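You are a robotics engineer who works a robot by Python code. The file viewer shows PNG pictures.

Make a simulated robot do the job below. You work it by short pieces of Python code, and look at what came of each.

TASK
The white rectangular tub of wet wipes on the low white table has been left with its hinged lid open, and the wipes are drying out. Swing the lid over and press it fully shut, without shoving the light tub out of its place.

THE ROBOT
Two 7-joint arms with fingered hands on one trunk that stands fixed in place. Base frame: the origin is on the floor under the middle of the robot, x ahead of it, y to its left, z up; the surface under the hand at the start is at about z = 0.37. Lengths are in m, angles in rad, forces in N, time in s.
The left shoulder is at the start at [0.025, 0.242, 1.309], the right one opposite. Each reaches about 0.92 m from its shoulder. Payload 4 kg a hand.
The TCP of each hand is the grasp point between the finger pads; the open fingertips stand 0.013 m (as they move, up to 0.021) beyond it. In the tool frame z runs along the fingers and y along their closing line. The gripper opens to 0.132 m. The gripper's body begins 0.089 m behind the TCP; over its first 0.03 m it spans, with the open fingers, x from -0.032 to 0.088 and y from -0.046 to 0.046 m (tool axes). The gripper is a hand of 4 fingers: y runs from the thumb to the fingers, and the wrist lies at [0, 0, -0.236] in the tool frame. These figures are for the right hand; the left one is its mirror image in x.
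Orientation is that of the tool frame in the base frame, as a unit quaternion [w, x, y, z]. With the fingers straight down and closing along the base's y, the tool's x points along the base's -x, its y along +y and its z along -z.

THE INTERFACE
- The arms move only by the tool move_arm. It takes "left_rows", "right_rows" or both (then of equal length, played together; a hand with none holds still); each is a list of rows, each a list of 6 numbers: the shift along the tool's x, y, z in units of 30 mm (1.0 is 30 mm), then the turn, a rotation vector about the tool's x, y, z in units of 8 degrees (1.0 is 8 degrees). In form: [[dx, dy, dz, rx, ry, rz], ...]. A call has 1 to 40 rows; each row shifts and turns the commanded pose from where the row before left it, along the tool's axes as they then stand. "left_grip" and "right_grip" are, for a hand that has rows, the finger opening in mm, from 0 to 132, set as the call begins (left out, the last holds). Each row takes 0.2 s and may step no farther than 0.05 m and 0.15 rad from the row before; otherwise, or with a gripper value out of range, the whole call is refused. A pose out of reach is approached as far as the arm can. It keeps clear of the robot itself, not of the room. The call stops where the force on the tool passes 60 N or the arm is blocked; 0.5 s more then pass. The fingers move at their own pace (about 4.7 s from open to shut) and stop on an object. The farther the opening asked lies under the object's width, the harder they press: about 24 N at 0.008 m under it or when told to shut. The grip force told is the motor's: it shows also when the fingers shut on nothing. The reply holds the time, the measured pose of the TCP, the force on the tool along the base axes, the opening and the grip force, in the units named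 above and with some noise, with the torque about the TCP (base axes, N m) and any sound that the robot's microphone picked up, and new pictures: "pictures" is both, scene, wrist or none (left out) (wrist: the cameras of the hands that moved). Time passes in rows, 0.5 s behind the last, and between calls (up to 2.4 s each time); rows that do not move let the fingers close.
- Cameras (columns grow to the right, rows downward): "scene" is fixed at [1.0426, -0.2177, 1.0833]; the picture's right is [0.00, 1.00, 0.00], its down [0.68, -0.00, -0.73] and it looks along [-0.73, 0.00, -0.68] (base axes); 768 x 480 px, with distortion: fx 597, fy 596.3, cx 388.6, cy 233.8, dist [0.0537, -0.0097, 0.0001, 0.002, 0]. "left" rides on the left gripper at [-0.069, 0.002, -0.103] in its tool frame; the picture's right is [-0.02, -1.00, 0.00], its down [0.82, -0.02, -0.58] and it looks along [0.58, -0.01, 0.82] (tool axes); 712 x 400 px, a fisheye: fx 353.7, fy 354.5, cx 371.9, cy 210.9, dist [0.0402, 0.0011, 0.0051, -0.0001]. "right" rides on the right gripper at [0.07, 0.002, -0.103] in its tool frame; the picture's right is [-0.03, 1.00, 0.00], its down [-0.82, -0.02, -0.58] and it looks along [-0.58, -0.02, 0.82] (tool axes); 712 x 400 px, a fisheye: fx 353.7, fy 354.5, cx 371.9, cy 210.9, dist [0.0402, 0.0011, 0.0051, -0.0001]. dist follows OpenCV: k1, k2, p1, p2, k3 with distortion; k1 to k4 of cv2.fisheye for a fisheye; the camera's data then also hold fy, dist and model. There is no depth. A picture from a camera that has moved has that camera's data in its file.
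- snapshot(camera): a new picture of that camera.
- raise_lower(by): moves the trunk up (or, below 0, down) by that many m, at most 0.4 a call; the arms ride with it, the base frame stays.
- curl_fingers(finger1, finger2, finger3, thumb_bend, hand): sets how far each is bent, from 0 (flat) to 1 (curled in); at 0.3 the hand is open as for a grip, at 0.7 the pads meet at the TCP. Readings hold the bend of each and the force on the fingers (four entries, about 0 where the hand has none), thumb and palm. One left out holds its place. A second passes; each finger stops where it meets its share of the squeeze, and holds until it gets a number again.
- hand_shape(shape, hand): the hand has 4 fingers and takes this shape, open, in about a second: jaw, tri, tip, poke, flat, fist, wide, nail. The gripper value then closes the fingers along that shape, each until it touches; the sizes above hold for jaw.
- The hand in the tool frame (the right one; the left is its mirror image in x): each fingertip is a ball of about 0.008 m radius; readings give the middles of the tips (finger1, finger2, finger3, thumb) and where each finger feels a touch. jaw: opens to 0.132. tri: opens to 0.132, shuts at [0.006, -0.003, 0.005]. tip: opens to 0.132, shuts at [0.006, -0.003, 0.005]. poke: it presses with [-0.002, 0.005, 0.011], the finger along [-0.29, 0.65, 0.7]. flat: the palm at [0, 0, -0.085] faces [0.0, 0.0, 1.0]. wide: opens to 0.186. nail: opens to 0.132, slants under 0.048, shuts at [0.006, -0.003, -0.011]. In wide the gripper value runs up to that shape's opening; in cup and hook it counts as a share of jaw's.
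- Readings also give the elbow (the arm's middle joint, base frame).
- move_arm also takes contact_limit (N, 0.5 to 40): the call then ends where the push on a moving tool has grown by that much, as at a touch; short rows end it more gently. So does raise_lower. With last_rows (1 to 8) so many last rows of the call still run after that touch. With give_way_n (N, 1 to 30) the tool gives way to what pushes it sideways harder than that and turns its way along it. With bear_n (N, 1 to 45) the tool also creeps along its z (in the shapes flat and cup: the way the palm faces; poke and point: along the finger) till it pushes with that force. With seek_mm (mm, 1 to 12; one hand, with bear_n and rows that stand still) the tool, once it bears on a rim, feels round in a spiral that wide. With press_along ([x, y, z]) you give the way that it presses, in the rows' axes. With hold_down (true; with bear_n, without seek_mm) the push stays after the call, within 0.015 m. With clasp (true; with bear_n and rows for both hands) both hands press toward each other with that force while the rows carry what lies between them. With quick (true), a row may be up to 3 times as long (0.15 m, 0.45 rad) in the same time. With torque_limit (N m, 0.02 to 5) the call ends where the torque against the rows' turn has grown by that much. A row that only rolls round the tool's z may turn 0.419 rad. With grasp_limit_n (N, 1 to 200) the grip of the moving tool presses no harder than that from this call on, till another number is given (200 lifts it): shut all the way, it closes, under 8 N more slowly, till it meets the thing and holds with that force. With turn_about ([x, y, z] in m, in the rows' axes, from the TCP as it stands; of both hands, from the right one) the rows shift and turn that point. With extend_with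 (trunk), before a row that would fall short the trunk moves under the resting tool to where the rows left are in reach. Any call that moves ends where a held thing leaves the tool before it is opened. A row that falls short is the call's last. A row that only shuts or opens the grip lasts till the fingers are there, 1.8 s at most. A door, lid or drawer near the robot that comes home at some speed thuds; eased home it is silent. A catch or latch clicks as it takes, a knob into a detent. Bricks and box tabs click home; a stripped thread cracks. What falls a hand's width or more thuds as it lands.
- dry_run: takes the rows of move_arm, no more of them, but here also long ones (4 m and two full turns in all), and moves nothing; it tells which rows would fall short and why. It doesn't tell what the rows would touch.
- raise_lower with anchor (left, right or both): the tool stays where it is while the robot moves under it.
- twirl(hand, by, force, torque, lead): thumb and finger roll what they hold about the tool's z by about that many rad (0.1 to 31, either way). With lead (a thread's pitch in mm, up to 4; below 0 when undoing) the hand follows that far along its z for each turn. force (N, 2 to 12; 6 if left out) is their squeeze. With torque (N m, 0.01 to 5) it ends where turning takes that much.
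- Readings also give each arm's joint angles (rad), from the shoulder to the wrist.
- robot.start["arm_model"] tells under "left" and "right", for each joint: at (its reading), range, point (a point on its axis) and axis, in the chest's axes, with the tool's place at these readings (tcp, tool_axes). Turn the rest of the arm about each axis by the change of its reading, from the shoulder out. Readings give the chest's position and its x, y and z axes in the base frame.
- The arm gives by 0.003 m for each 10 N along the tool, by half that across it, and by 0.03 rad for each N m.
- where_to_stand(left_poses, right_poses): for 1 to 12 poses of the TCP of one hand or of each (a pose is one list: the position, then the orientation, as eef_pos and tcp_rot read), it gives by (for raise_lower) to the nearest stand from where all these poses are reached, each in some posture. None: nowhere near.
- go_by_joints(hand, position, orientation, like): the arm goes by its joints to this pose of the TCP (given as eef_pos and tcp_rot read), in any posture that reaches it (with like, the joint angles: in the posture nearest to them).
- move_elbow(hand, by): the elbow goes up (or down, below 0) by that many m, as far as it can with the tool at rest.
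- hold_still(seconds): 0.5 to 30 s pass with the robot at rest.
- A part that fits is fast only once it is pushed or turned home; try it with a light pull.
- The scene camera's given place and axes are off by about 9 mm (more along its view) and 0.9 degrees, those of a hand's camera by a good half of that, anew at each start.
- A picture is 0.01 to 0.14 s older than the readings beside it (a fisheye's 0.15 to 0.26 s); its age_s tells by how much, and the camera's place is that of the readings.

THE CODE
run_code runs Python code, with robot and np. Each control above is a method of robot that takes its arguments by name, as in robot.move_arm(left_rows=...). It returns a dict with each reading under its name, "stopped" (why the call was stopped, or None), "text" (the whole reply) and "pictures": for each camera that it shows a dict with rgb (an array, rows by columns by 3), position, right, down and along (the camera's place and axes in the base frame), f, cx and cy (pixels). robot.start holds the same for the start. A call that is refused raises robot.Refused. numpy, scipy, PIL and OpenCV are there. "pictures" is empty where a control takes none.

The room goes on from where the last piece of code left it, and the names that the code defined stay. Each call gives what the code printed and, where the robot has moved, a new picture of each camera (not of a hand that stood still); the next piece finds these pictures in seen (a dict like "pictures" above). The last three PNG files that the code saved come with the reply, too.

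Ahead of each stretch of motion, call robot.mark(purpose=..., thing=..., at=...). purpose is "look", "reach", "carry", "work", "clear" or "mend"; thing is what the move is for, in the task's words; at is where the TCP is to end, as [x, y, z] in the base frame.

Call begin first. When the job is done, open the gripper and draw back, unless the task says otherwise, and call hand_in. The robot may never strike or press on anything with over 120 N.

Request:
begin()

```text
The code runs in /workdir/runs/start0.
clock: 0.0
left_eef_pos: [0.3247, -0.0316, 0.7364]
left_tcp_rot: [0.0, -0.001, 1.0, 0.0]
left_contact_force: [0.6, 0.1, 0.0]
left_wrist_torque: [0.0, 0.0, -0.01]
left_width: 0.1318
left_finger_force: 0.0
left_shape: jaw
left_bend: [0.3, 0.3, 0.3, 0.3]
left_finger forces: [0.0, 0.0, 0.0, 0.0, 0.1, 0.0]
left_fingertips: [[-0.0185, 0.0746, 0.0052], [0.0185, 0.0741, 0.0052], [0.0175, -0.0739, 0.0052], [-0.0176, -0.0739, 0.0056]]
left_joint angles: [0.093, -0.12, -0.698, 1.564, -0.044, -1.698, 2.271]
left_elbow: [0.0704, 0.1786, 0.9655]
right_eef_pos: [0.3906, -0.3878, 0.6785]
right_tcp_rot: [0.0, -0.001, 1.0, 0.0]
right_contact_force: [0.8, 0.6, -0.4]
right_wrist_torque: [0.05, -0.02, -0.03]
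right_width: 0.132
right_finger_force: 0.0
right_shape: jaw
right_bend: [0.3, 0.3, 0.3, 0.3]
right_finger forces: [0.0, 0.1, 0.0, 0.1, 0.0, 0.0]
right_fingertips: [[0.0182, 0.0741, 0.0048], [-0.0174, 0.0743, 0.0051], [-0.0177, -0.0739, 0.0055], [0.0186, -0.0735, 0.005]]
right_joint angles: [0.227, 0.766, -0.661, 1.422, 0.787, -1.21, -1.204]
right_elbow: [0.1028, -0.4727, 1.0528]
trunk travel left (down, up): [-0.535, 0.221]
chest position: [0.0057, 0.0013, 1.3084]
chest axes: [[0.9998, 0.0004, -0.0184], [-0.0004, 1.0, 0.0001], [0.0184, 0.0, 0.9998]]
at 0 s; pictures: scene, right, left
```

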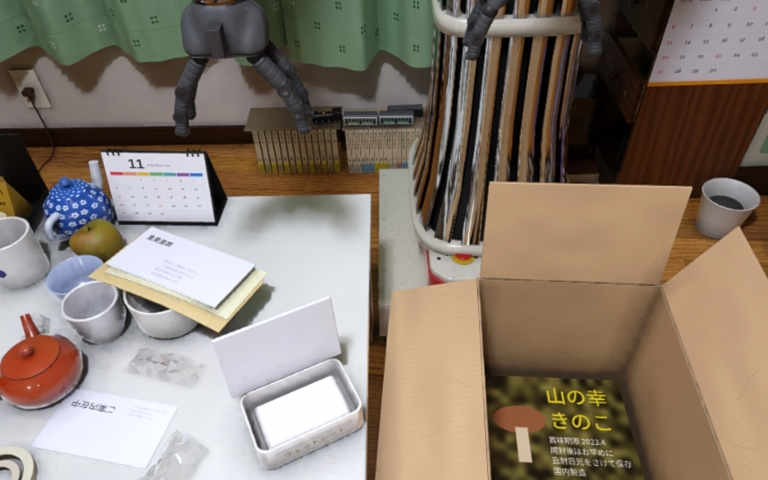

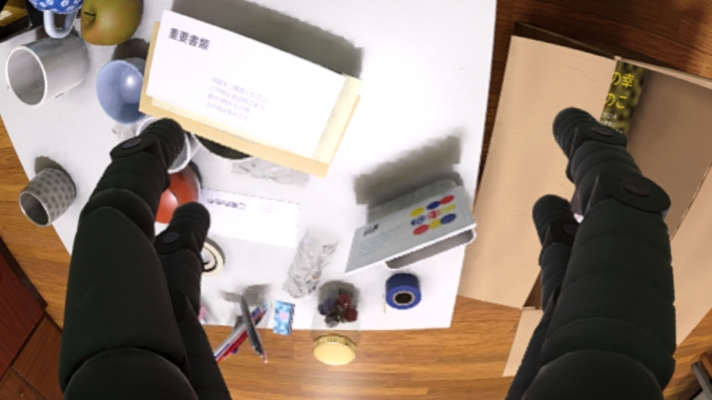

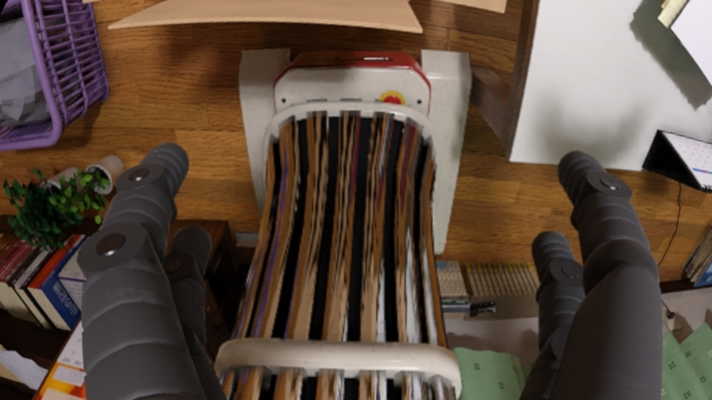

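```python
from PIL import Image
import cv2
S=robot.start
print(S.keys())
for k,p in S['pictures'].items():
    print(k,{a:(b if a!='rgb' else b.shape) for a,b in p.items()})
sc=S['pictures']['scene']; rt=S['pictures']['right']
def crop(p,box,s,name):
    im=Image.fromarray(p['rgb']).crop(box); im=im.resize((im.width*s,im.height*s),Image.BICUBIC); im.save(name)
crop(sc,(190,280,390,480),5,'a.png')
crop(rt,(330,160,490,290),7,'b.png')
print(S['arm_model'])
```

```text
dict_keys(['stopped', 'text', 'clock', 'left_eef_pos', 'left_tcp_rot', 'left_contact_force', 'left_wrist_torque', 'left_width', 'left_finger_force', 'left_shape', 'left_bend', 'left_finger forces', 'left_fingertips', 'left_joint angles', 'left_elbow', 'right_eef_pos', 'right_tcp_rot', 'right_contact_force', 'right_wrist_torque', 'right_width', 'right_finger_force', 'right_shape', 'right_bend', 'right_finger forces', 'right_fingertips', 'right_joint angles', 'right_elbow', 'trunk travel left (down, up)', 'chest position', 'chest axes', 'pictures', 'arm_model'])
scene {'position': array([ 1.0426, -0.2177,  1.0833]), 'right': array([0.0024, 1.    , 0.    ]), 'down': array([ 0.679 , -0.0016, -0.7341]), 'along': array([-0.7341,  0.0018, -0.679 ]), 'f': 597.0, 'cx': 388.6, 'cy': 233.8, 'fy': 596.3, 'dist': array([ 0.0537, -0.0097,  0.0001,  0.002 ,  0.    ]), 'model': 'radial', 'age_s': 0.022, 'rgb': (480, 768, 3)}
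right {'position': array([ 0.3198, -0.3877,  0.7808]), 'right': array([ 2.310e-02,  9.997e-01, -5.000e-04]), 'down': array([ 0.817 , -0.0185,  0.5764]), 'along': array([ 0.5762, -0.0137, -0.8172]), 'f': 353.7, 'cx': 371.9, 'cy': 210.9, 'fy': 354.5, 'dist': array([ 0.0402,  0.0011,  0.0051, -0.0001]), 'model': 'fisheye', 'age_s': 0.235, 'rgb': (400, 712, 3)}
left {'position': array([ 0.3947, -0.0287,  0.8407]), 'right': array([ 2.730e-02, -9.997e-01,  5.000e-04]), 'down': array([-0.8156, -0.022 ,  0.5782]), 'along': array([-0.5779, -0.0162, -0.816 ]), 'f': 353.7, 'cx': 371.9, 'cy': 210.9, 'fy': 354.5, 'dist': array([ 0.0402,  0.0011,  0.0051, -0.0001]), 'model': 'fisheye', 'age_s': 0.224, 'rgb': (400, 712, 3)}
{'left': {'at': [0.0932, -0.1199, -0.69778, 1.56416, -0.04346, -1.69908, 2.27102], 'range': [[-1.15192, 2.96706], [-0.40143, 2.56563], [-2.56563, 2.56563], [0.03491, 2.51327], [-2.86234, 2.86234], [-2.00713, 2.00713], [-3.00197, 3.00197]], 'point': [[0.0193, 0.1705, 0.0015], [0.0193, 0.2425, 0.0015], [0.0292, 0.2298, -0.1034], [0.0755, 0.1805, -0.3435], [0.1572, 0.1102, -0.3592], [0.325, -0.0316, -0.3277], [0.3261, -0.0316, -0.3827]], 'axis': [[0.0, -1.0, 0.0001], [0.9956, 0.0, 0.0936], [-0.0929, 0.1197, 0.9884], [-0.6483, -0.7607, 0.0312], [-0.7563, 0.6387, -0.1417], [-0.6439, -0.765, -0.0118], [-0.0183, 0.0, 0.9998]], 'slides': [False, False, False, False, False, False, False], 'tcp': [0.3294, -0.0316, -0.564], 'tool_axes': [[-0.9998, -0.0005, -0.0183], [-0.0005, 1.0, 0.0], [0.0183, 0.0, -0.9998]]}, 'right': {'at': [0.22707, 0.76707, -0.66165, 1.42297, 0.78802, -1.20882, -1.2048], 'range': [[-1.15192, 2.96706], [-0.40143, 2.56563], [-2.56563, 2.56563], [0.03491, 2.51327], [-2.86234, 2.86234], [-2.00713, 2.00713], [-3.00197, 3.00197]], 'point': [[0.0193, -0.1704, 0.0015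], [0.0193, -0.2423, 0.0015], [0.0366, -0.3159, -0.0729], [0.1034, -0.4741, -0.2538], [0.1963, -0.4622, -0.3095], [0.3915, -0.3878, -0.3845], [0.3925, -0.3879, -0.4395]], 'axis': [[0.0, -1.0, 0.0001], [-0.9742, 0.0, -0.2256], [0.1624, -0.694, -0.7014], [0.4751, -0.568, 0.6721], [0.8793, 0.3353, -0.3383], [0.3586, -0.9335, 0.007], [0.0182, -0.0005, -0.9998]], 'slides': [False, False, False, False, False, False, False], 'tcp': [0.3958, -0.3879, -0.6209], 'tool_axes': [[-0.9998, -0.0009, -0.0182], [-0.0009, 1.0, -0.0005], [0.0182, -0.0005, -0.9998]]}}
at 0 s; pictures: a.png, b.png
```

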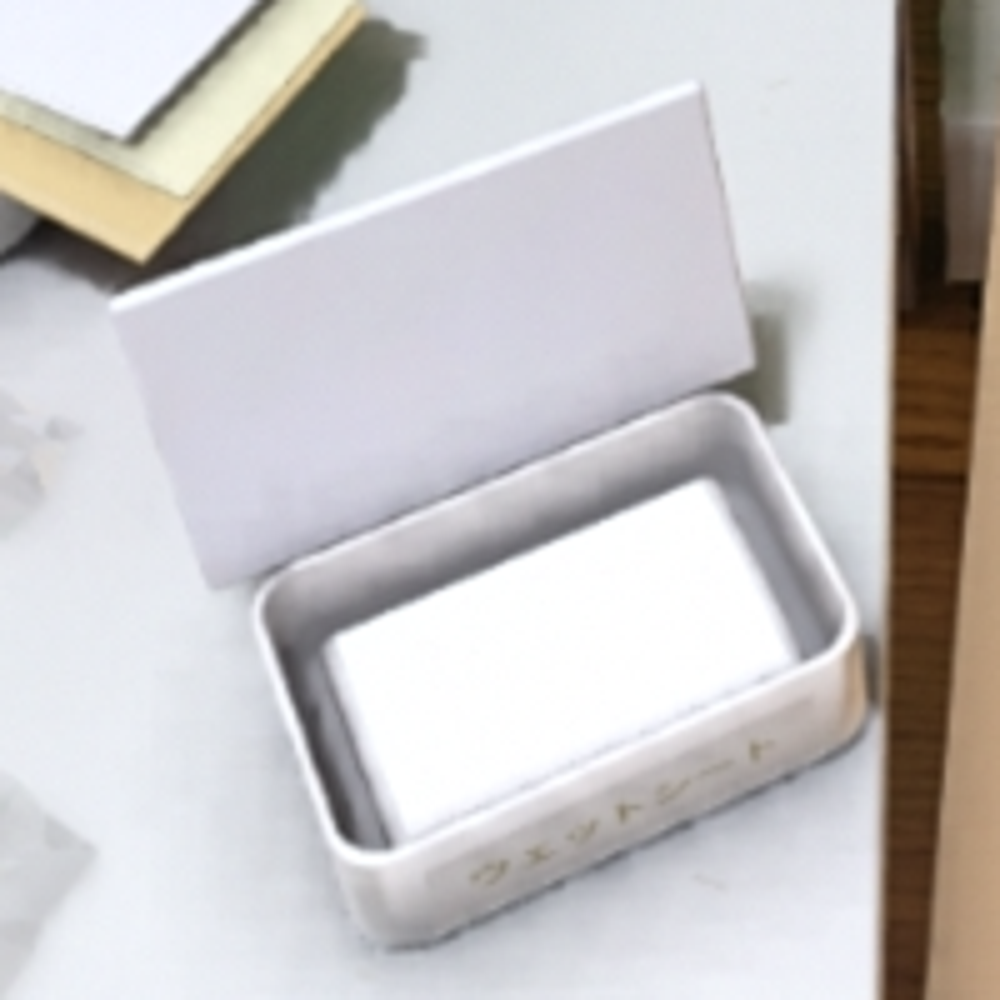

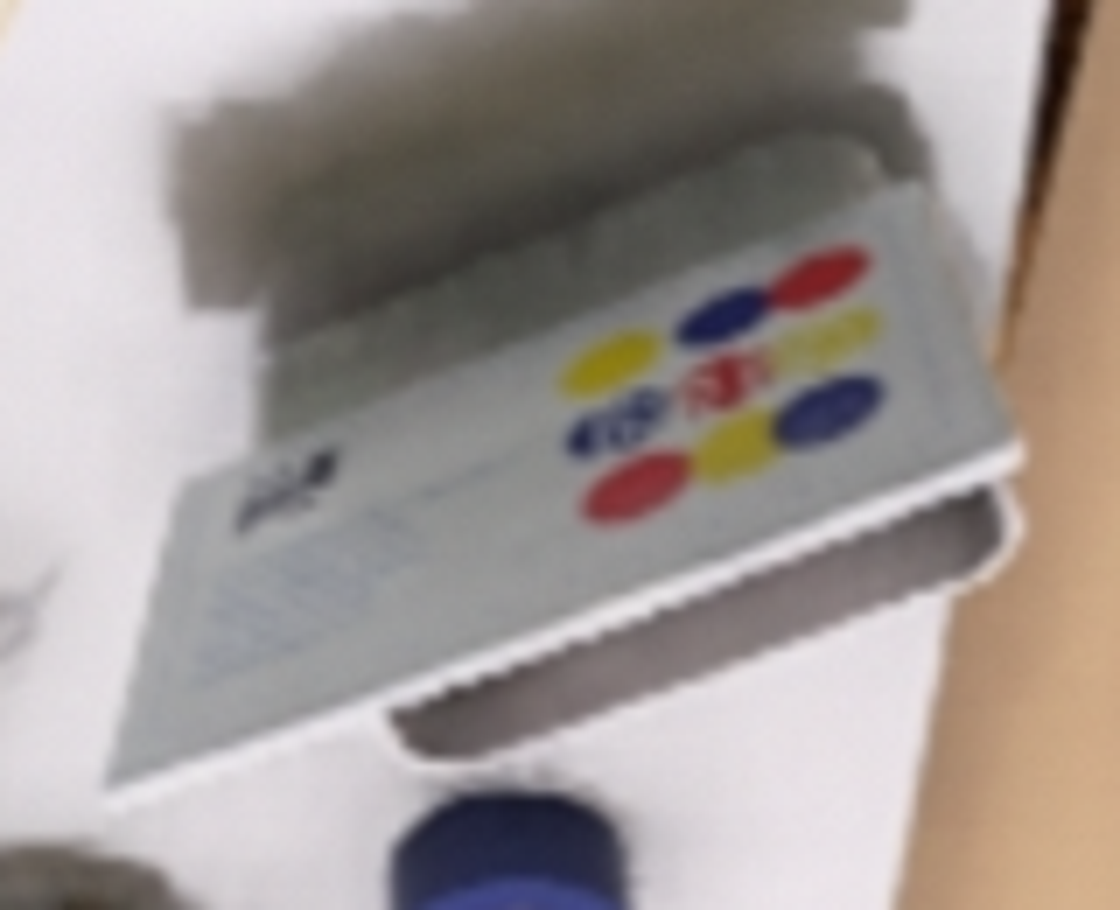

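```python
def K(p): return np.array([[p['f'],0,p['cx']],[0,p['fy'],p['cy']],[0,0,1.]])
def ray(p,uv):
    uv=np.array(uv,float).reshape(1,1,2)
    if p['model']=='fisheye': n=cv2.fisheye.undistortPoints(uv,K(p),np.array(p['dist'],float))
    else: n=cv2.undistortPoints(uv,K(p),np.array(p['dist'],float))
    x,y=n.ravel(); d=p['right']*x+p['down']*y+p['along']
    return np.array(p['position']),d/np.linalg.norm(d)
def proj(p,X):
    X=np.atleast_2d(X)-p['position']; c=np.stack([X@p['right'],X@p['down'],X@p['along']],1).reshape(-1,1,3)
    if p['model']=='fisheye': u,_=cv2.fisheye.projectPoints(c,np.zeros(3),np.zeros(3),K(p),np.array(p['dist'],float))
    else: u,_=cv2.projectPoints(c,np.zeros(3),np.zeros(3),K(p),np.array(p['dist'],float))
    return u.reshape(-1,2)
def tri(*rs):
    A=np.zeros((3,3));b=np.zeros(3)
    for o,d in rs:
        M=np.eye(3)-np.outer(d,d);A+=M;b+=M@o
    X=np.linalg.solve(A,b)
    return X,[round(float(np.linalg.norm(np.cross(X-o,d))),4) for o,d in rs]
def onz(r,z): o,d=r; return o+d*(z-o[2])/d[2]
a=lambda x,y:((x+.5)/5-.5+190,(y+.5)/5-.5+280)
b=lambda x,y:((x+.5)/7-.5+330,(y+.5)/7-.5+160)
np.set_printoptions(precision=4,suppress=True)
P={}
for n,pa,pb in [('TL',(110,303),(105,797)),('TR',(700,85),(1022,452)),('BL',(211,587),(183,484)),('BR',(755,368),(920,184))]:
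    P[n],e=tri(ray(sc,a(*pa)),ray(rt,b(*pb))); print(n,P[n],e)
for m,n in [('TL','TR'),('BL','BR'),('BL','TL'),('BR','TR')]: print(m,n,P[n]-P[m],np.linalg.norm(P[n]-P[m]))
for z in (0.41,0.42,0.43):
    print(z,[onz(ray(sc,a(*q)),z) for q in [(245,585),(735,385),(870,640),(345,875)]])
print([onz(ray(sc,a(*q)),0.37) for q in [(400,948),(850,745),(895,10),(878,990)]])
print(tri(ray(sc,a(365,858)),ray(rt,b(415,762))),tri(ray(sc,a(850,635)),ray(rt,b(1008,555))))
```

```text
TL [ 0.6015 -0.4267  0.502 ] [0.0019, 0.0019]
TR [ 0.534  -0.2902  0.504 ] [0.0021, 0.0021]
BL [ 0.6162 -0.4179  0.4022] [0.0012, 0.0012]
BR [ 0.5496 -0.2815  0.4039] [0.0011, 0.0011]
TL TR [-0.0675  0.1365  0.002 ] 0.1523073957725193
BL BR [-0.0665  0.1364  0.0017] 0.15179163382459177
BL TL [-0.0146 -0.0088  0.0998] 0.10122688902300717
BR TR [-0.0156 -0.0087  0.1001] 0.10169342683774149
0.41 [array([ 0.6206, -0.4083,  0.41  ]), array([ 0.56  , -0.2871,  0.41  ]), array([ 0.6371, -0.2483,  0.41  ]), array([ 0.6981, -0.3703,  0.41  ])]
0.42 [array([ 0.6268, -0.4055,  0.42  ]), array([ 0.5672, -0.2861,  0.42  ]), array([ 0.6432, -0.2478,  0.42  ]), array([ 0.7032, -0.3681,  0.42  ])]
0.43 [array([ 0.6331, -0.4027,  0.43  ]), array([ 0.5743, -0.285 ,  0.43  ]), array([ 0.6492, -0.2474,  0.43  ]), array([ 0.7083, -0.3658,  0.43  ])]
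[array([ 0.6963, -0.3629,  0.37  ]), array([ 0.6433, -0.2544,  0.37  ]), array([ 0.3854, -0.2485,  0.37  ]), array([ 0.7074, -0.2455,  0.37  ])]
(array([ 0.6906, -0.3695,  0.4033]), [0.0017, 0.0017]) (array([ 0.6341, -0.2529,  0.4078]), [0.0006, 0.0006])
at 0 s; pictures: none, as the robot has not moved
```

```python
from scipy.spatial.transform import Rotation as Rot
lf=S['pictures']['left']
print('flap',tri(ray(sc,(490,182)),ray(lf,(421,32))),tri(ray(sc,(692,186)),ray(lf,(108,27))))
print('table corner',tri(ray(sc,(370,194)),ray(lf,(510,161))))
print('env',tri(ray(sc,(218,332)),ray(rt,(324,177))),tri(ray(sc,(266,272)),ray(rt,(362,81))),tri(ray(sc,(152,227)),ray(rt,(164,10))))
print('card',tri(ray(sc,(178,406)),ray(rt,(299,204))))
H=(P['BL']+P['BR'])/2; u=(P['BR']-P['BL']+P['TR']-P['TL']); u[2]=0; u/=np.linalg.norm(u); up=np.array([0,0,1.]); n=np.cross(u,up)
print(H,u,n)
def Rtool(tilt):
    t=np.radians(tilt); z=np.sin(t)*n-np.cos(t)*up; return np.stack([np.cross(u,z),u,z],1)
def quat(R): q=Rot.from_matrix(R).as_quat(); return [q[3],q[0],q[1],q[2]]
tipL=np.array([-0.018,0,0.005])
def pose(ang,r,off,tilt):
    A=np.radians(ang); e=np.cos(A)*n+np.sin(A)*up; m=-np.sin(A)*n+np.cos(A)*up
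    R=Rtool(tilt); return H+r*e+off*m-R@tipL,R
ps=[pose(100,.085,.03,28),pose(60,.083,.012,25),pose(0,.075,.005,18)]
pl=[list(p)+quat(R) for p,R in ps]; print(np.array(pl))
print(robot.where_to_stand(right_poses=pl)['text'])
for h in ('right','left'):
    q=S[h+'_tcp_rot'];R=Rot.from_quat([*q[1:],q[0]]).as_matrix()
    print(proj(sc,np.array(S[h+'_eef_pos'])+np.array(S[h+'_fingertips'])@R.T))
crop(sc,(150,0,350,160),5,'a.png')
```

```text
flap (array([ 0.3624, -0.0692,  0.5545]), [0.0015, 0.0015]) (array([0.3848, 0.2006, 0.5626]), [0.0021, 0.0021])
table corner (array([ 0.1621, -0.2503,  0.3711]), [0.0006, 0.0006])
env (array([ 0.5249, -0.4509,  0.4195]), [0.0018, 0.0018]) (array([ 0.4117, -0.4017,  0.4208]), [0.0016, 0.0016]) (array([ 0.3143, -0.6017,  0.4253]), [0.0007, 0.0007])
card (array([ 0.6024, -0.5011,  0.3594]), [0.0004, 0.0004])
[ 0.5829 -0.3497  0.4031] [-0.4407  0.8976  0.    ] [ 0.8976  0.4407 -0.    ]
[[ 0.5268 -0.3773  0.4775  0.2356 -0.2195  0.9451  0.0547]
 [ 0.5943 -0.3441  0.4779  0.2108 -0.2209  0.951   0.049 ]
 [ 0.6335 -0.3249  0.4073  0.1524 -0.2234  0.9621  0.0354]]
by: -0.4
[[312.7801 114.007 ]
 [310.4487 129.4749]
 [190.5322 129.7629]
 [197.4647 113.8111]]
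[[596.616   60.0251]
 [588.9102  46.6185]
 [473.9002  48.1665]
 [476.8417  61.1997]]
at 0 s; pictures: scene, a.png
```

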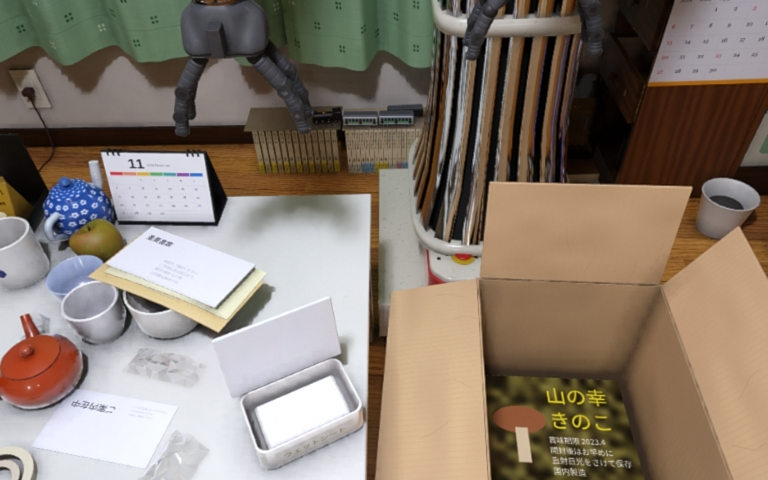

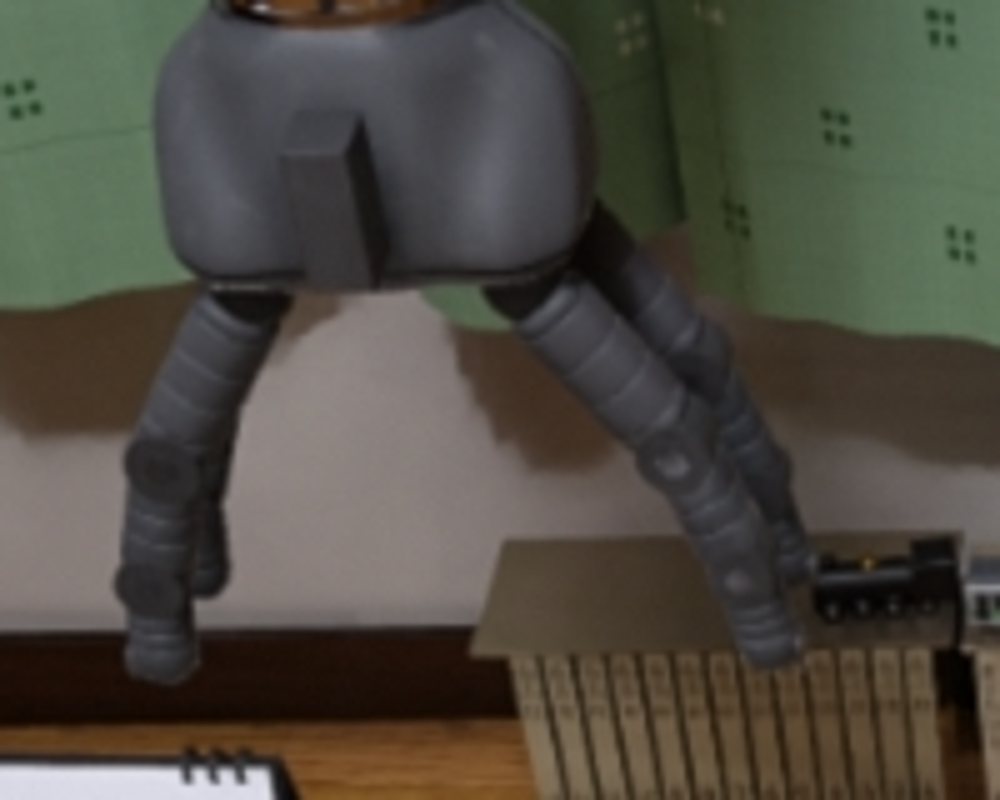

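```python
for t in (15,25,30,35,45):
    ps=[pose(100,.085,.03,30),pose(60,.083,.012,t),pose(0,.078,.0,t)]
    pl=[list(p)+quat(R) for p,R in ps]
    print(t,robot.where_to_stand(right_poses=pl)['text'],
      [robot.where_to_stand(right_poses=pl,left_poses=[[0.3247,-0.0316,z,0,0,1,0]]*3)['text'] for z in (0.736,0.65)])
crop(sc,(440,0,640,100),5,'a.png')
crop(rt,(0,0,712,400),2,'b.png')
crop(sc,(0,100,400,480),3,'c.png')
```

```text
15 by: -0.4 ['by: -0.4', 'by: -0.4']
25 by: -0.4 ['by: -0.4', 'by: -0.4']
30 by: -0.4 ['by: -0.4', 'by: -0.4']
35 by: -0.4 ['by: -0.4', 'by: -0.4']
45 by: -0.4 ['by: -0.4', 'by: -0.4']
at 0 s; pictures: scene, a.png, b.png, c.png
```

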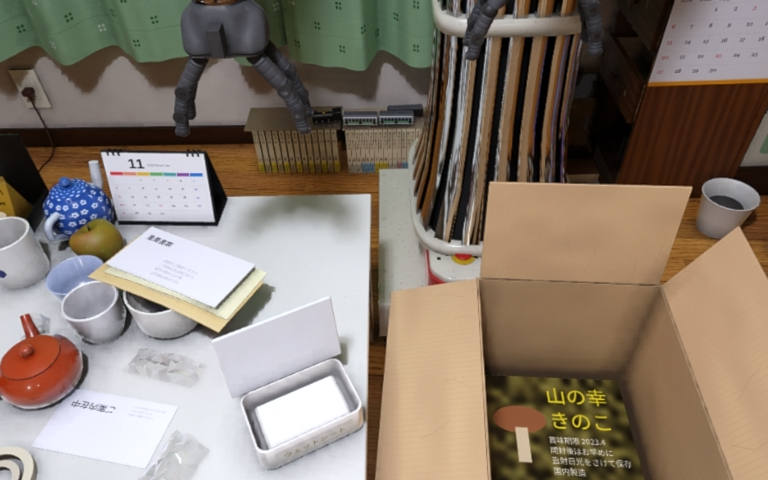

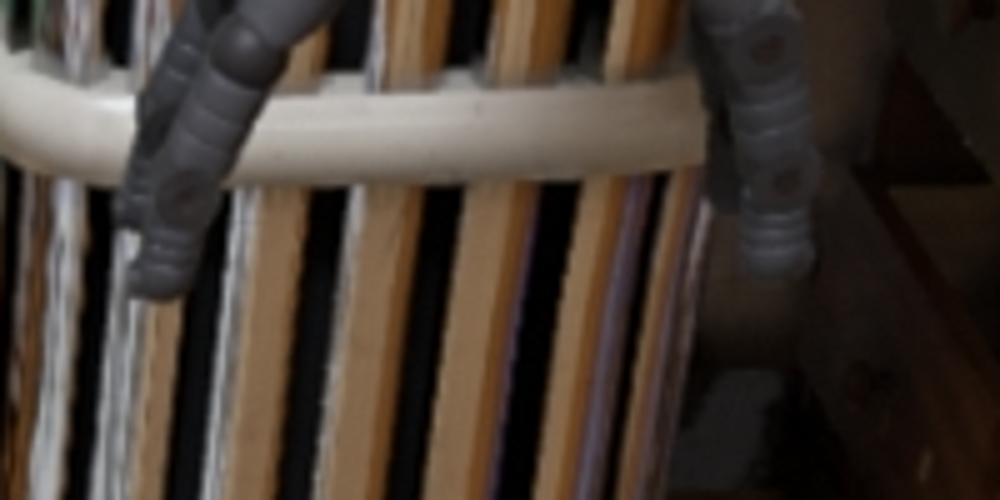

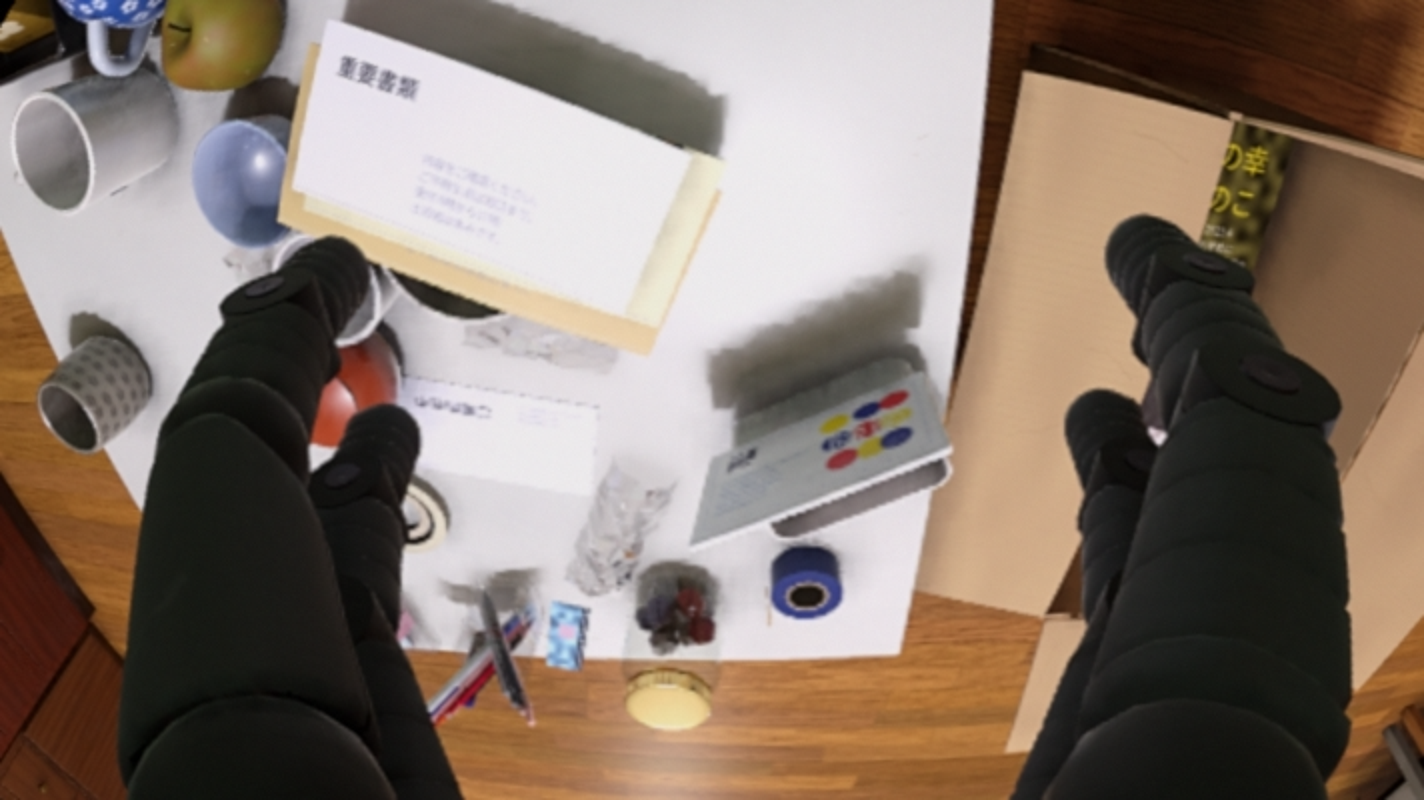

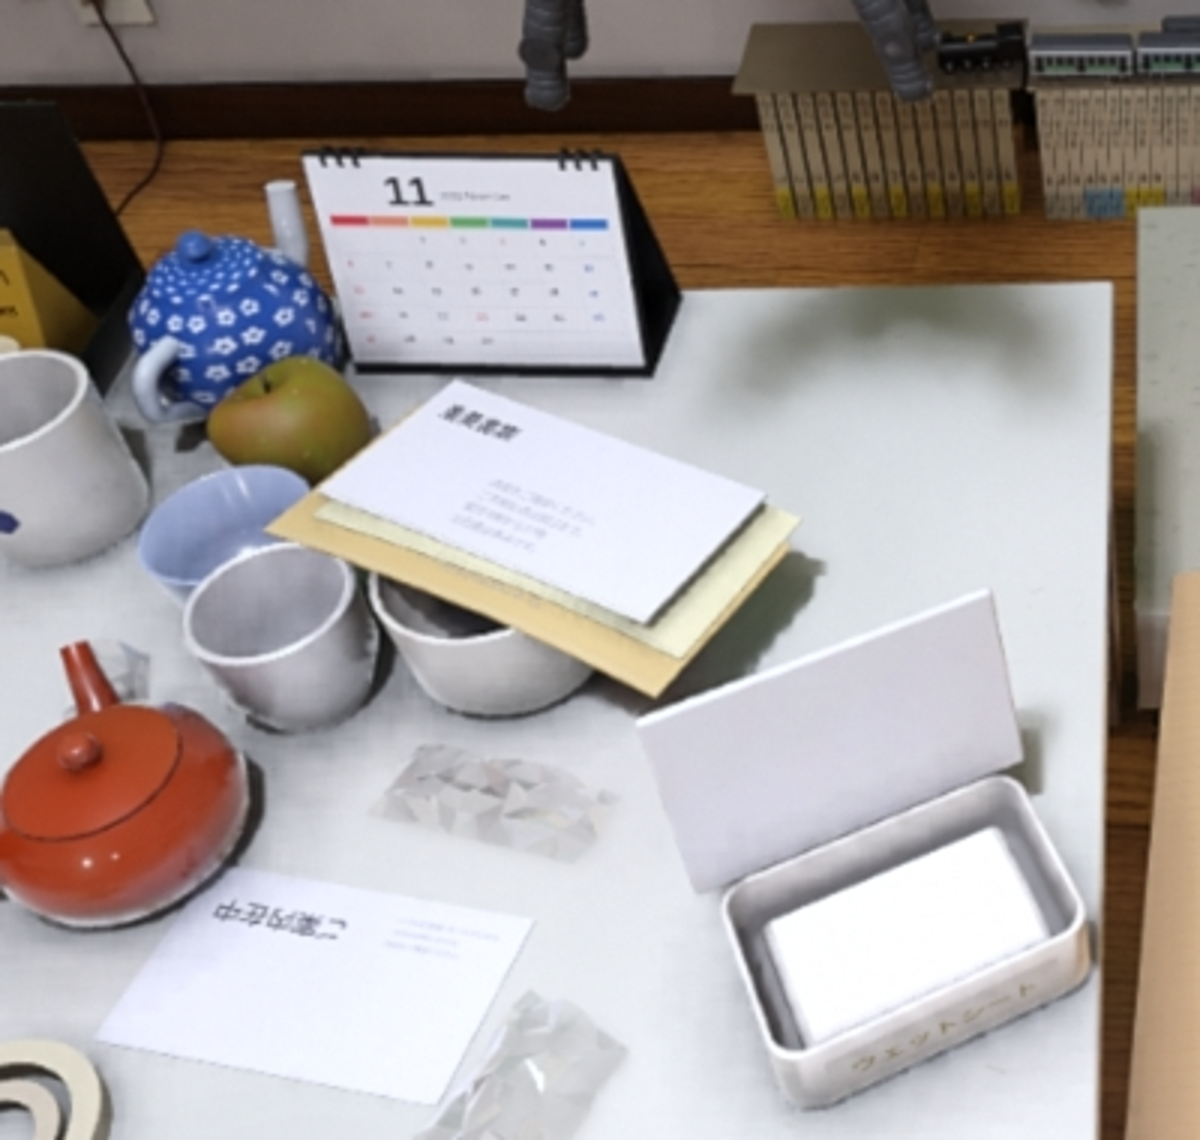

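```python
from scipy.optimize import least_squares
def Rq(q): return Rot.from_quat([*q[1:],q[0]]).as_matrix()
def tips(s,h): return np.array(s[h+'_eef_pos'])+np.array(s[h+'_fingertips'])@Rq(s[h+'_tcp_rot']).T
def corr(p,c):
    B=np.stack([p['right'],p['down'],p['along']],1); B2=B@Rot.from_rotvec(c[3:]).as_matrix()
    q=dict(p); q['position']=p['position']+B@c[:3]; q['right'],q['down'],q['along']=B2.T; return q
tr=tips(S,'right'); tl=tips(S,'left')
h2=lambda x,y:((x+.5)/2-.5,(y+.5)/2-.5)
c3=lambda x,y:((x+.5)/3-.5,(y+.5)/3-.5+100)
known=[(0,sc,tr[1],(303.3,127.2)),(0,sc,tr[2],(182,130.2)),(0,sc,tr[3],(189.8,113.2)),(0,sc,tl[0],(595,49.3)),(0,sc,tl[3],(471,53)),
 (1,rt,tr[0],h2(1143,252)),(1,rt,tr[1],h2(1097,422)),(1,rt,tr[2],h2(388,436)),(1,rt,tr[3],h2(330,272))]
print(proj(rt,tr),proj(lf,tl))
obs={'TL':[(0,sc,a(110,303)),(1,rt,b(105,797))],'TR':[(0,sc,a(700,85)),(1,rt,b(1022,452))],
'BL':[(0,sc,a(211,587)),(1,rt,b(183,484))],'BR':[(0,sc,a(755,368)),(1,rt,b(920,184))],
'e1':[(0,sc,c3(656,696)),(1,rt,h2(649,354))],'e2':[(0,sc,c3(801,518)),(1,rt,h2(725,162))],'e3':[(0,sc,c3(456,379)),(1,rt,h2(328,20))],'e4':[(0,sc,c3(265,529)),(1,rt,h2(277,220))],
'card':[(0,sc,c3(533,918)),(1,rt,h2(598,407))],
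'tc':[(0,sc,c3(1112,282)),(2,lf,(510,161))],'f1':[(0,sc,(490,182)),(2,lf,(421,32))],'f2':[(0,sc,(692,186)),(2,lf,(108,27))]}
def BA():
    names=list(obs); X0=np.array([tri(*[ray(p,uv) for _,p,uv in obs[k]])[0] for k in names])
    def res(v):
        C=v[:18].reshape(3,6); X=dict(zip(names,v[18:].reshape(-1,3))); r=[]
        r+=list(C[0]/[.005,.005,.009,.009,.009,.009])+list((C[1:]/[.003,.003,.004,.005,.005,.005]).ravel())
        for i,p,Y,uv in known: r+=list((proj(corr(p,C[i]),Y)[0]-uv)/(1.0 if i==0 else 2.5))
        for k in names:
            for i,p,uv in obs[k]: r+=list((proj(corr(p,C[i]),X[k])[0]-uv)/0.8)
        r+=[(X['TL'][2]-X['TR'][2])/.001,(X['BL'][2]-X['BR'][2])/.001,(X['card'][2]-.001-X['tc'][2])/.002]
        return np.array(r)
    o=least_squares(res,np.r_[np.zeros(18),X0.ravel()],x_scale=0.01)
    return o.x[:18].reshape(3,6),dict(zip(names,o.x[18:].reshape(-1,3))),o
C,X,o=BA(); print(C,o.cost)
for k in X: print(k,X[k])
```

```text
[[575.7192 155.9022]
 [552.811  231.478 ]
 [203.1514 238.3449]
 [177.0951 163.0874]] [[174.7573 149.4311]
 [198.5438 228.4196]
 [544.95   233.3389]
 [569.9341 160.1629]]
[[ 0.0078  0.0017  0.0128 -0.0018 -0.0054  0.0191]
 [ 0.0035  0.0088  0.0037 -0.0034 -0.0011  0.0033]
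 [-0.0001 -0.0033  0.0037  0.0021  0.0004  0.0005]] 17.09808156559808
TL [ 0.6046 -0.4212  0.5112]
TR [ 0.5411 -0.2871  0.5112]
BL [ 0.6193 -0.4135  0.4141]
BR [ 0.5563 -0.2799  0.414 ]
e1 [ 0.5295 -0.4446  0.4313]
e2 [ 0.4199 -0.3961  0.4299]
e3 [ 0.3242 -0.5886  0.4419]
e4 [ 0.426  -0.6533  0.4375]
card [ 0.6042 -0.4954  0.3732]
tc [ 0.1673 -0.2466  0.3721]
f1 [ 0.3639 -0.0681  0.5476]
f2 [0.3858 0.204  0.5495]
at 0 s; pictures: none, as the robot has not moved
```

```python
H=(X['BL']+X['BR'])/2; u=(X['BR']-X['BL']+X['TR']-X['TL']); u[2]=0; u/=np.linalg.norm(u); n=np.cross(u,up); print(H,u,n)
AM=S['arm_model']
def fk(h,q):
    m=AM[h]; R=np.eye(3); t=np.zeros(3); pts=[]
    for i in range(7):
        p=np.array(m['point'][i]); ax=np.array(m['axis'][i]); pts.append(R@p+t)
        Ri=Rot.from_rotvec(ax/np.linalg.norm(ax)*(q[i]-m['at'][i])).as_matrix()
        t=t+R@(p-Ri@p); R=R@Ri
    return R@np.array(m['tcp'])+t,R@np.array(m['tool_axes']).T,pts
def ik(h,q0,p,R,cp,cR):
    rg=np.array(AM[h]['range'])
    def res(q):
        x,Rr,_=fk(h,q); return np.r_[(cR@x+cp-p)*100,Rot.from_matrix((cR@Rr).T@R).as_rotvec()*30,(q-q0)*.3]
    o=least_squares(res,np.clip(q0,rg[:,0]+1e-3,rg[:,1]-1e-3),bounds=(rg[:,0],rg[:,1])); return o.x,np.linalg.norm(o.fun[:6]),cR@fk(h,o.x)[2][3]+cp
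cp=np.array(S['chest position']); cR=np.array(S['chest axes']).T
for h in ('left','right'):
    q=np.array(S[h+'_joint angles'])
    for d in np.arange(0,0.41,0.05):
        q,e,el=ik(h,q,np.array(S[h+'_eef_pos']),Rq(S[h+'_tcp_rot']),cp-[0,0,d],cR); print(h,round(d,2),q.round(2),round(e,2),el)
```

```text
[ 0.5878 -0.3467  0.4141] [-0.4271  0.9042  0.    ] [ 0.9042  0.4271 -0.    ]
left 0.0 [ 0.09 -0.12 -0.7   1.55 -0.05 -1.69  2.27] 0.0 [0.075  0.1808 0.9638]
left 0.05 [ 0.1  -0.13 -0.7   1.69 -0.05 -1.84  2.27] 0.0 [0.0782 0.1768 0.915 ]
left 0.1 [ 0.13 -0.16 -0.7   1.8  -0.05 -1.99  2.27] 0.0 [0.0869 0.1685 0.8682]
left 0.15 [-0.03 -0.4  -0.54  1.9  -0.41 -2.01  1.94] 1.46 [0.0378 0.0911 0.8394]
left 0.2 [-0.06 -0.4  -0.58  2.01 -0.45 -2.01  1.92] 4.86 [0.0274 0.09   0.7896]
left 0.25 [-0.08 -0.4  -0.63  2.11 -0.49 -2.01  1.91] 8.2 [0.0178 0.0889 0.7402]
left 0.3 [-0.11 -0.4  -0.68  2.21 -0.53 -2.01  1.89] 11.5 [0.0096 0.0876 0.6911]
left 0.35 [-0.12 -0.4  -0.74  2.29 -0.58 -2.01  1.88] 14.78 [0.003  0.0864 0.6421]
left 0.4 [-0.13 -0.4  -0.81  2.37 -0.64 -2.01  1.87] 18.07 [-0.0017  0.0851  0.5931]
right 0.0 [ 0.23  0.76 -0.66  1.41  0.79 -1.2  -1.21] 0.0 [ 0.105  -0.4721  1.0522]
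right 0.05 [ 0.22  0.85 -0.63  1.58  0.83 -1.3  -1.15] 0.0 [ 0.0992 -0.4937  1.0215]
right 0.1 [ 0.22  0.92 -0.59  1.72  0.88 -1.39 -1.1 ] 0.0 [ 0.0968 -0.5117  0.9914]
right 0.15 [ 0.24  0.98 -0.55  1.83  0.95 -1.48 -1.05] 0.0 [ 0.0971 -0.5266  0.9614]
right 0.2 [ 0.27  1.04 -0.5   1.93  1.02 -1.57 -1.01] 0.0 [ 0.0998 -0.5385  0.9308]
right 0.25 [ 0.32  1.09 -0.46  2.    1.1  -1.66 -0.98] 0.0 [ 0.1046 -0.5475  0.899 ]
right 0.3 [ 0.39  1.12 -0.41  2.05  1.19 -1.76 -0.95] 0.0 [ 0.112  -0.5534  0.8652]
right 0.35 [ 0.48  1.13 -0.38  2.09  1.28 -1.86 -0.92] 0.0 [ 0.1227 -0.5563  0.829 ]
right 0.4 [ 0.6   1.13 -0.36  2.1   1.37 -1.98 -0.89] 0.0 [ 0.1378 -0.556   0.7909]
at 0 s; pictures: none, as the robot has not moved
```

```python
from scipy.spatial.transform import Slerp
def rows_from(p0,R0,path):
    rows=[]
    for p,R in path:
        rows.append([float(v) for v in np.r_[R0.T@(p-p0)/.03,Rot.from_matrix(R0.T@R).as_rotvec()/np.radians(8)]]); p0,R0=p,R
    return rows
def ease(N): s=np.arange(1,N+1)/N; return .5*s+.5*(3*s*s-2*s**3)
def line(p0,R0,p1,R1,N):
    sl=Slerp([0,1],Rot.from_matrix([R0,R1])); return [(p0+(p1-p0)*s,sl(min(s,1)).as_matrix()) for s in ease(N)]
def cur(s,h): return np.array(s[h+'_eef_pos']),Rq(s[h+'_tcp_rot'])
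q0=np.array(S['left_joint angles']); q1=q0.copy(); q1[0]=0.2; q1[3]=1.85; q1[5]=-0.65; q1[2]=-0.45
N=20
pl0,Rl0=cur(S,'left'); x0,R0_,_=fk('left',q0); dp=pl0-(cR@x0+cp)
lp=[]
for s in ease(N):
    x,R,pts=fk('left',q0+(q1-q0)*s); lp.append((cR@x+cp+dp,cR@R))
print(lp[-1],[cR@p+cp for p in pts[3:]])
pr0,Rr0=cur(S,'right')
pr1=H-0.115*n; pr1[2]=0.61; Rr1=Rtool(28)
rp=line(pr0,Rr0,pr1,Rr1,N); print(pr1)
Lrows=rows_from(pl0,Rl0,lp); Rrows=rows_from(pr0,Rr0,rp)
print(np.abs(np.array(Lrows)).max(0))
print(robot.dry_run(left_rows=Lrows,right_rows=Rrows)['text'])
q=np.array(S['right_joint angles'])
for d in np.arange(0,0.41,0.1):
    q,e,el=ik('right',q,pr1,Rr1,cp-[0,0,d],cR); print(round(d,2),q.round(2),round(e,2),el)
tipR=np.array([0.018,0,0.005])
for d in (.3,.35,.4,.45):
  for t in (15,25):
    R=Rtool(t); p=H+0.075*n+0.008*up-R@tipR
    print(d,t,p,ik('right',q,p,R,cp-[0,0,d],cR))
```

```text
(array([ 0.5982, -0.0446,  1.0605]), array([[-0.3789,  0.2409,  0.8935],
       [-0.5239,  0.7401, -0.4217],
       [-0.7629, -0.6278, -0.1542]])) [array([0.1156, 0.1882, 0.9709]), array([0.2112, 0.141 , 0.9934]), array([0.3871, 0.0563, 1.0989]), array([0.4363, 0.0331, 1.0905])]
[ 0.4838 -0.3958  0.61  ]
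[0.87   0.315  0.243  0.3497 0.5354 0.0947]
every row is in reach
left fingertips at the last pose, as now bent (base frame): [[0.627, 0.017, 1.028], [0.613, -0.002, 1.001], [0.577, -0.111, 1.094], [0.591, -0.093, 1.121]]
right fingertips at the last pose, as now bent (base frame): [[0.439, -0.335, 0.598], [0.468, -0.321, 0.615], [0.531, -0.455, 0.615], [0.502, -0.469, 0.598]]
0.0 [ 0.27  0.58 -0.57  0.89  1.18 -0.55 -2.3 ] 0.02 [ 0.1265 -0.4221  1.0216]
0.1 [ 0.15  0.78 -0.49  1.36  0.98 -0.74 -1.92] 0.01 [ 0.0867 -0.4789  0.9534]
0.2 [ 0.11  0.94 -0.41  1.66  0.98 -0.91 -1.73] 0.0 [ 0.0738 -0.5195  0.895 ]
0.3 [ 0.13  1.09 -0.32  1.87  1.07 -1.06 -1.6 ] 0.0 [ 0.0741 -0.5497  0.8413]
0.4 [ 0.23  1.2  -0.23  1.99  1.22 -1.22 -1.53] 0.0 [ 0.0823 -0.5684  0.7849]
0.3 15 [ 0.6702 -0.3078  0.4315] (array([ 0.972 ,  0.1929, -0.6405,  0.2025,  0.8593, -0.8826, -2.1772]), np.float64(0.7840322024716799), array([ 0.3254, -0.2906,  0.827 ]))
0.3 25 [ 0.6684 -0.3086  0.4342] (array([ 0.7808,  0.3351, -0.6199,  0.5816,  0.9143, -0.8358, -2.1042]), np.float64(0.03317117227117638), array([ 0.2781, -0.3403,  0.7812]))
0.35 15 [ 0.6702 -0.3078  0.4315] (array([ 0.8933,  0.3308, -0.6875,  0.6046,  0.8344, -1.0884, -1.9724]), np.float64(0.03142022564047189), array([ 0.3021, -0.3372,  0.7595]))
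0.35 25 [ 0.6684 -0.3086  0.4342] (array([ 0.7425,  0.437 , -0.6365,  0.8611,  0.8744, -0.9759, -1.9359]), np.float64(0.016091481846644537), array([ 0.2612, -0.374 ,  0.7303]))
0.4 15 [ 0.6702 -0.3078  0.4315] (array([ 0.8805,  0.4148, -0.6917,  0.8335,  0.8359, -1.2279, -1.8653]), np.float64(0.018042008030783104), array([ 0.2924, -0.3654,  0.7119]))
0.4 25 [ 0.6684 -0.3086  0.4342] (array([ 0.7458,  0.5041, -0.6319,  1.0377,  0.8674, -1.0943, -1.8402]), np.float64(0.011407332868154608), array([ 0.2556, -0.3958,  0.6884]))
0.45 15 [ 0.6702 -0.3078  0.4315] (array([ 0.9008,  0.4694, -0.6863,  0.9787,  0.8511, -1.344 , -1.7991]), np.float64(0.013862964168698871), array([ 0.2908, -0.3834,  0.6721]))
0.45 25 [ 0.6684 -0.3086  0.4342] (array([ 0.7713,  0.5536, -0.6225,  1.165 ,  0.8774, -1.2027, -1.7737]), np.float64(0.009333146033021905), array([ 0.2557, -0.4115,  0.6504]))
at 0 s; pictures: scene
```

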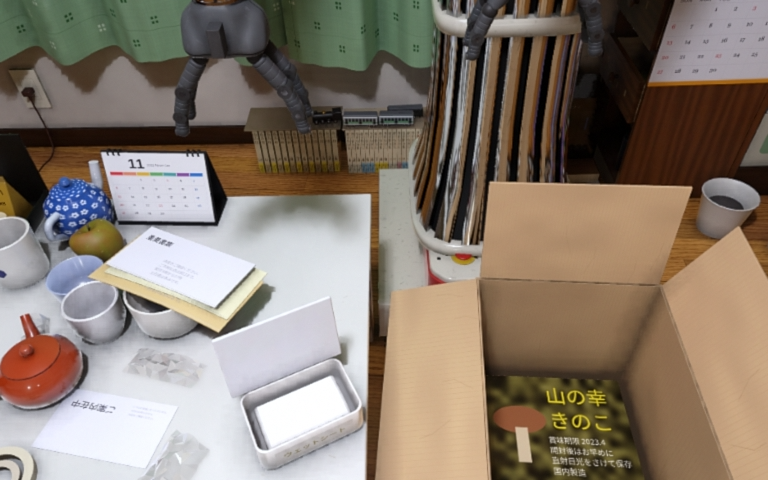

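```python
robot.mark(purpose="reach",thing="lid of the wet wipes tub",at=[float(v) for v in pr1])
r=robot.move_arm(left_rows=Lrows,right_rows=Rrows,right_grip=0)
print(r['text'])
if r['stopped'] is None and r['left_eef_pos'][2]>1.04:
    r=robot.raise_lower(by=-0.37,anchor='right'); print(r['text'])
```

```text
clock: 5.2
left_eef_pos: [0.5967, -0.0458, 1.0613]
left_tcp_rot: [0.547, -0.093, 0.756, -0.348]
left_contact_force: [0.0, 0.2, 0.2]
left_wrist_torque: [-0.03, 0.01, 0.0]
left_width: 0.1318
left_finger_force: 0.1
left_shape: jaw
left_bend: [0.3, 0.3, 0.3, 0.3]
left_finger forces: [0.0, 0.0, 0.0, 0.1, 0.0, 0.0]
left_fingertips: [[-0.0185, 0.0746, 0.0052], [0.0185, 0.0741, 0.0052], [0.0175, -0.0739, 0.0052], [-0.0176, -0.0739, 0.0056]]
left_joint angles: [0.216, -0.087, -0.48, 1.855, -0.068, -0.663, 2.335]
left_elbow: [0.1179, 0.1953, 0.9708]
right_eef_pos: [0.4835, -0.3967, 0.6118]
right_tcp_rot: [0.235, -0.214, 0.947, 0.052]
right_contact_force: [0.3, -0.8, 0.5]
right_wrist_torque: [-0.02, 0.0, 0.01]
right_width: 0.0
right_finger_force: 3.0
right_shape: jaw
right_bend: [0.71, 0.71, 0.71, 0.7]
right_finger forces: [0.0, 0.0, 0.0, 0.0, 0.0, 0.0]
right_fingertips: [[0.0186, 0.0048, 0.0054], [-0.0171, 0.0055, 0.0052], [-0.0188, -0.0063, 0.0056], [0.0174, -0.007, 0.0046]]
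right_joint angles: [0.298, 0.628, -0.686, 0.909, 1.234, -0.513, -2.246]
right_elbow: [0.1286, -0.4366, 1.0307]
left joints allow a turn about the tool's z of: [6.283, -0.175]
right joints allow a turn about the tool's z of: [6.283, -0.873]
trunk travel left (down, up): [-0.535, 0.221]
chest position: [0.0057, 0.0013, 1.3089]
chest axes: [[0.9998, 0.0002, -0.0183], [-0.0002, 1.0, 0.0001], [0.0183, -0.0001, 0.9998]]
clock: 11.2
left_eef_pos: [0.5987, -0.0449, 0.6913]
left_tcp_rot: [0.547, -0.093, 0.756, -0.348]
left_contact_force: [0.5, -0.5, -0.6]
left_wrist_torque: [0.0, -0.05, -0.01]
left_width: 0.1318
left_finger_force: 0.2
left_shape: jaw
left_bend: [0.3, 0.3, 0.3, 0.3]
left_finger forces: [0.0, 0.0, 0.0, 0.0, 0.0, 0.0]
left_fingertips: [[-0.0185, 0.0746, 0.0052], [0.0185, 0.0741, 0.0052], [0.0175, -0.0739, 0.0052], [-0.0176, -0.0739, 0.0056]]
left_joint angles: [0.316, -0.106, -0.524, 2.084, -0.148, -0.721, 2.29]
left_elbow: [0.1265, 0.1889, 0.5828]
right_eef_pos: [0.4836, -0.396, 0.6118]
right_tcp_rot: [0.236, -0.213, 0.947, 0.053]
right_contact_force: [-0.3, 0.7, 0.8]
right_wrist_torque: [0.01, 0.03, 0.0]
right_width: 0.0008
right_finger_force: 3.0
right_shape: jaw
right_bend: [0.71, 0.71, 0.71, 0.69]
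right_finger forces: [0.0, 0.0, 0.0, 0.0, 0.0, 0.0]
right_fingertips: [[0.0186, 0.0048, 0.0054], [-0.0182, 0.0066, 0.0042], [-0.0175, -0.0077, 0.0038], [0.0181, -0.0082, 0.005]]
right_joint angles: [0.145, 1.763, -0.319, 2.203, 1.25, -0.588, -1.236]
right_elbow: [0.1399, -0.591, 0.9856]
trunk travel left (down, up): [-0.165, 0.591]
chest position: [0.0815, -0.0003, 0.9374]
chest axes: [[0.9496, 0.0, -0.3136], [0.0001, 1.0, 0.0], [0.3136, -0.0001, 0.9496]]
at 11 s; pictures: scene, right, left
```

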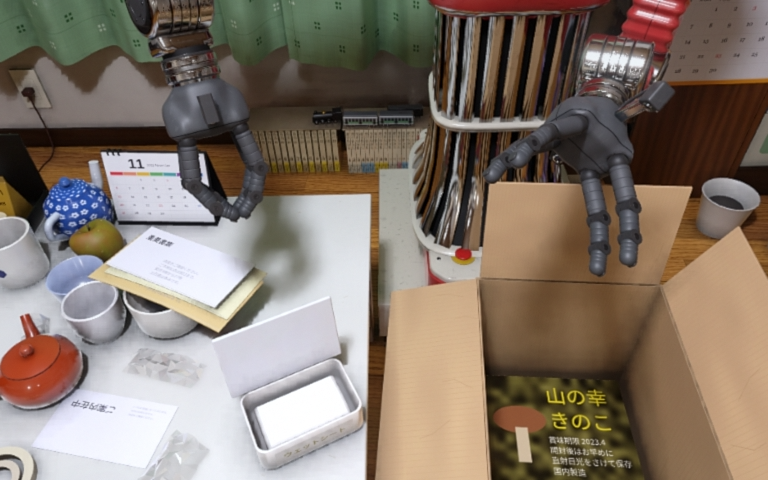

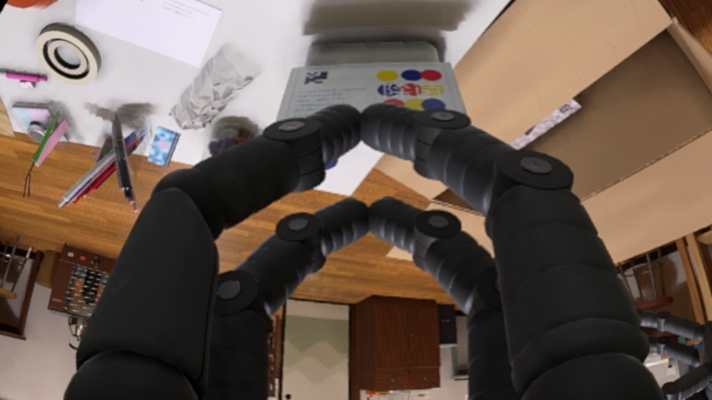

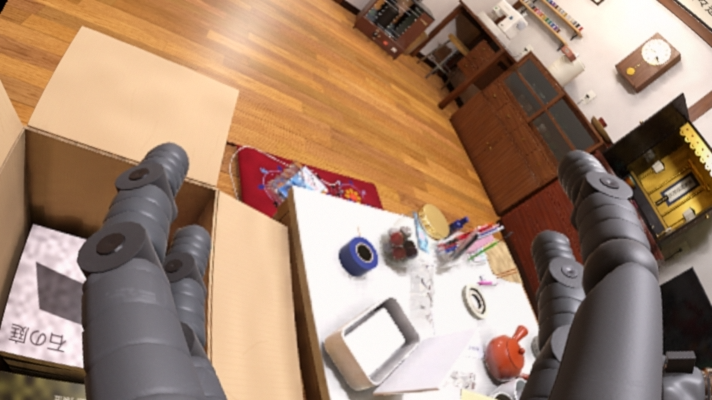

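```python
V1=dict(seen); r1=r
from PIL import ImageDraw
def over(p,ci,box,s,name,pts):
    im=Image.fromarray(p['rgb']).crop(box); im=im.resize((im.width*s,im.height*s),Image.BICUBIC); d=ImageDraw.Draw(im)
    for uv in proj(corr(p,C[ci]),np.array(pts)):
        x,y=(uv+.5-box[:2])*s-.5; d.ellipse([x-3,y-3,x+3,y+3],outline='red')
    im.save(name)
pts=[X[k] for k in ('TL','TR','BL','BR')]
over(V1['left'],2,(310,280,500,400),6,'a.png',pts)
over(V1['right'],1,(260,10,490,150),5,'b.png',pts)
over(V1['scene'],0,(170,160,290,240),6,'c.png',tips(r,'right'))
```

```text
at 11 s; pictures: a.png, b.png, c.png
```

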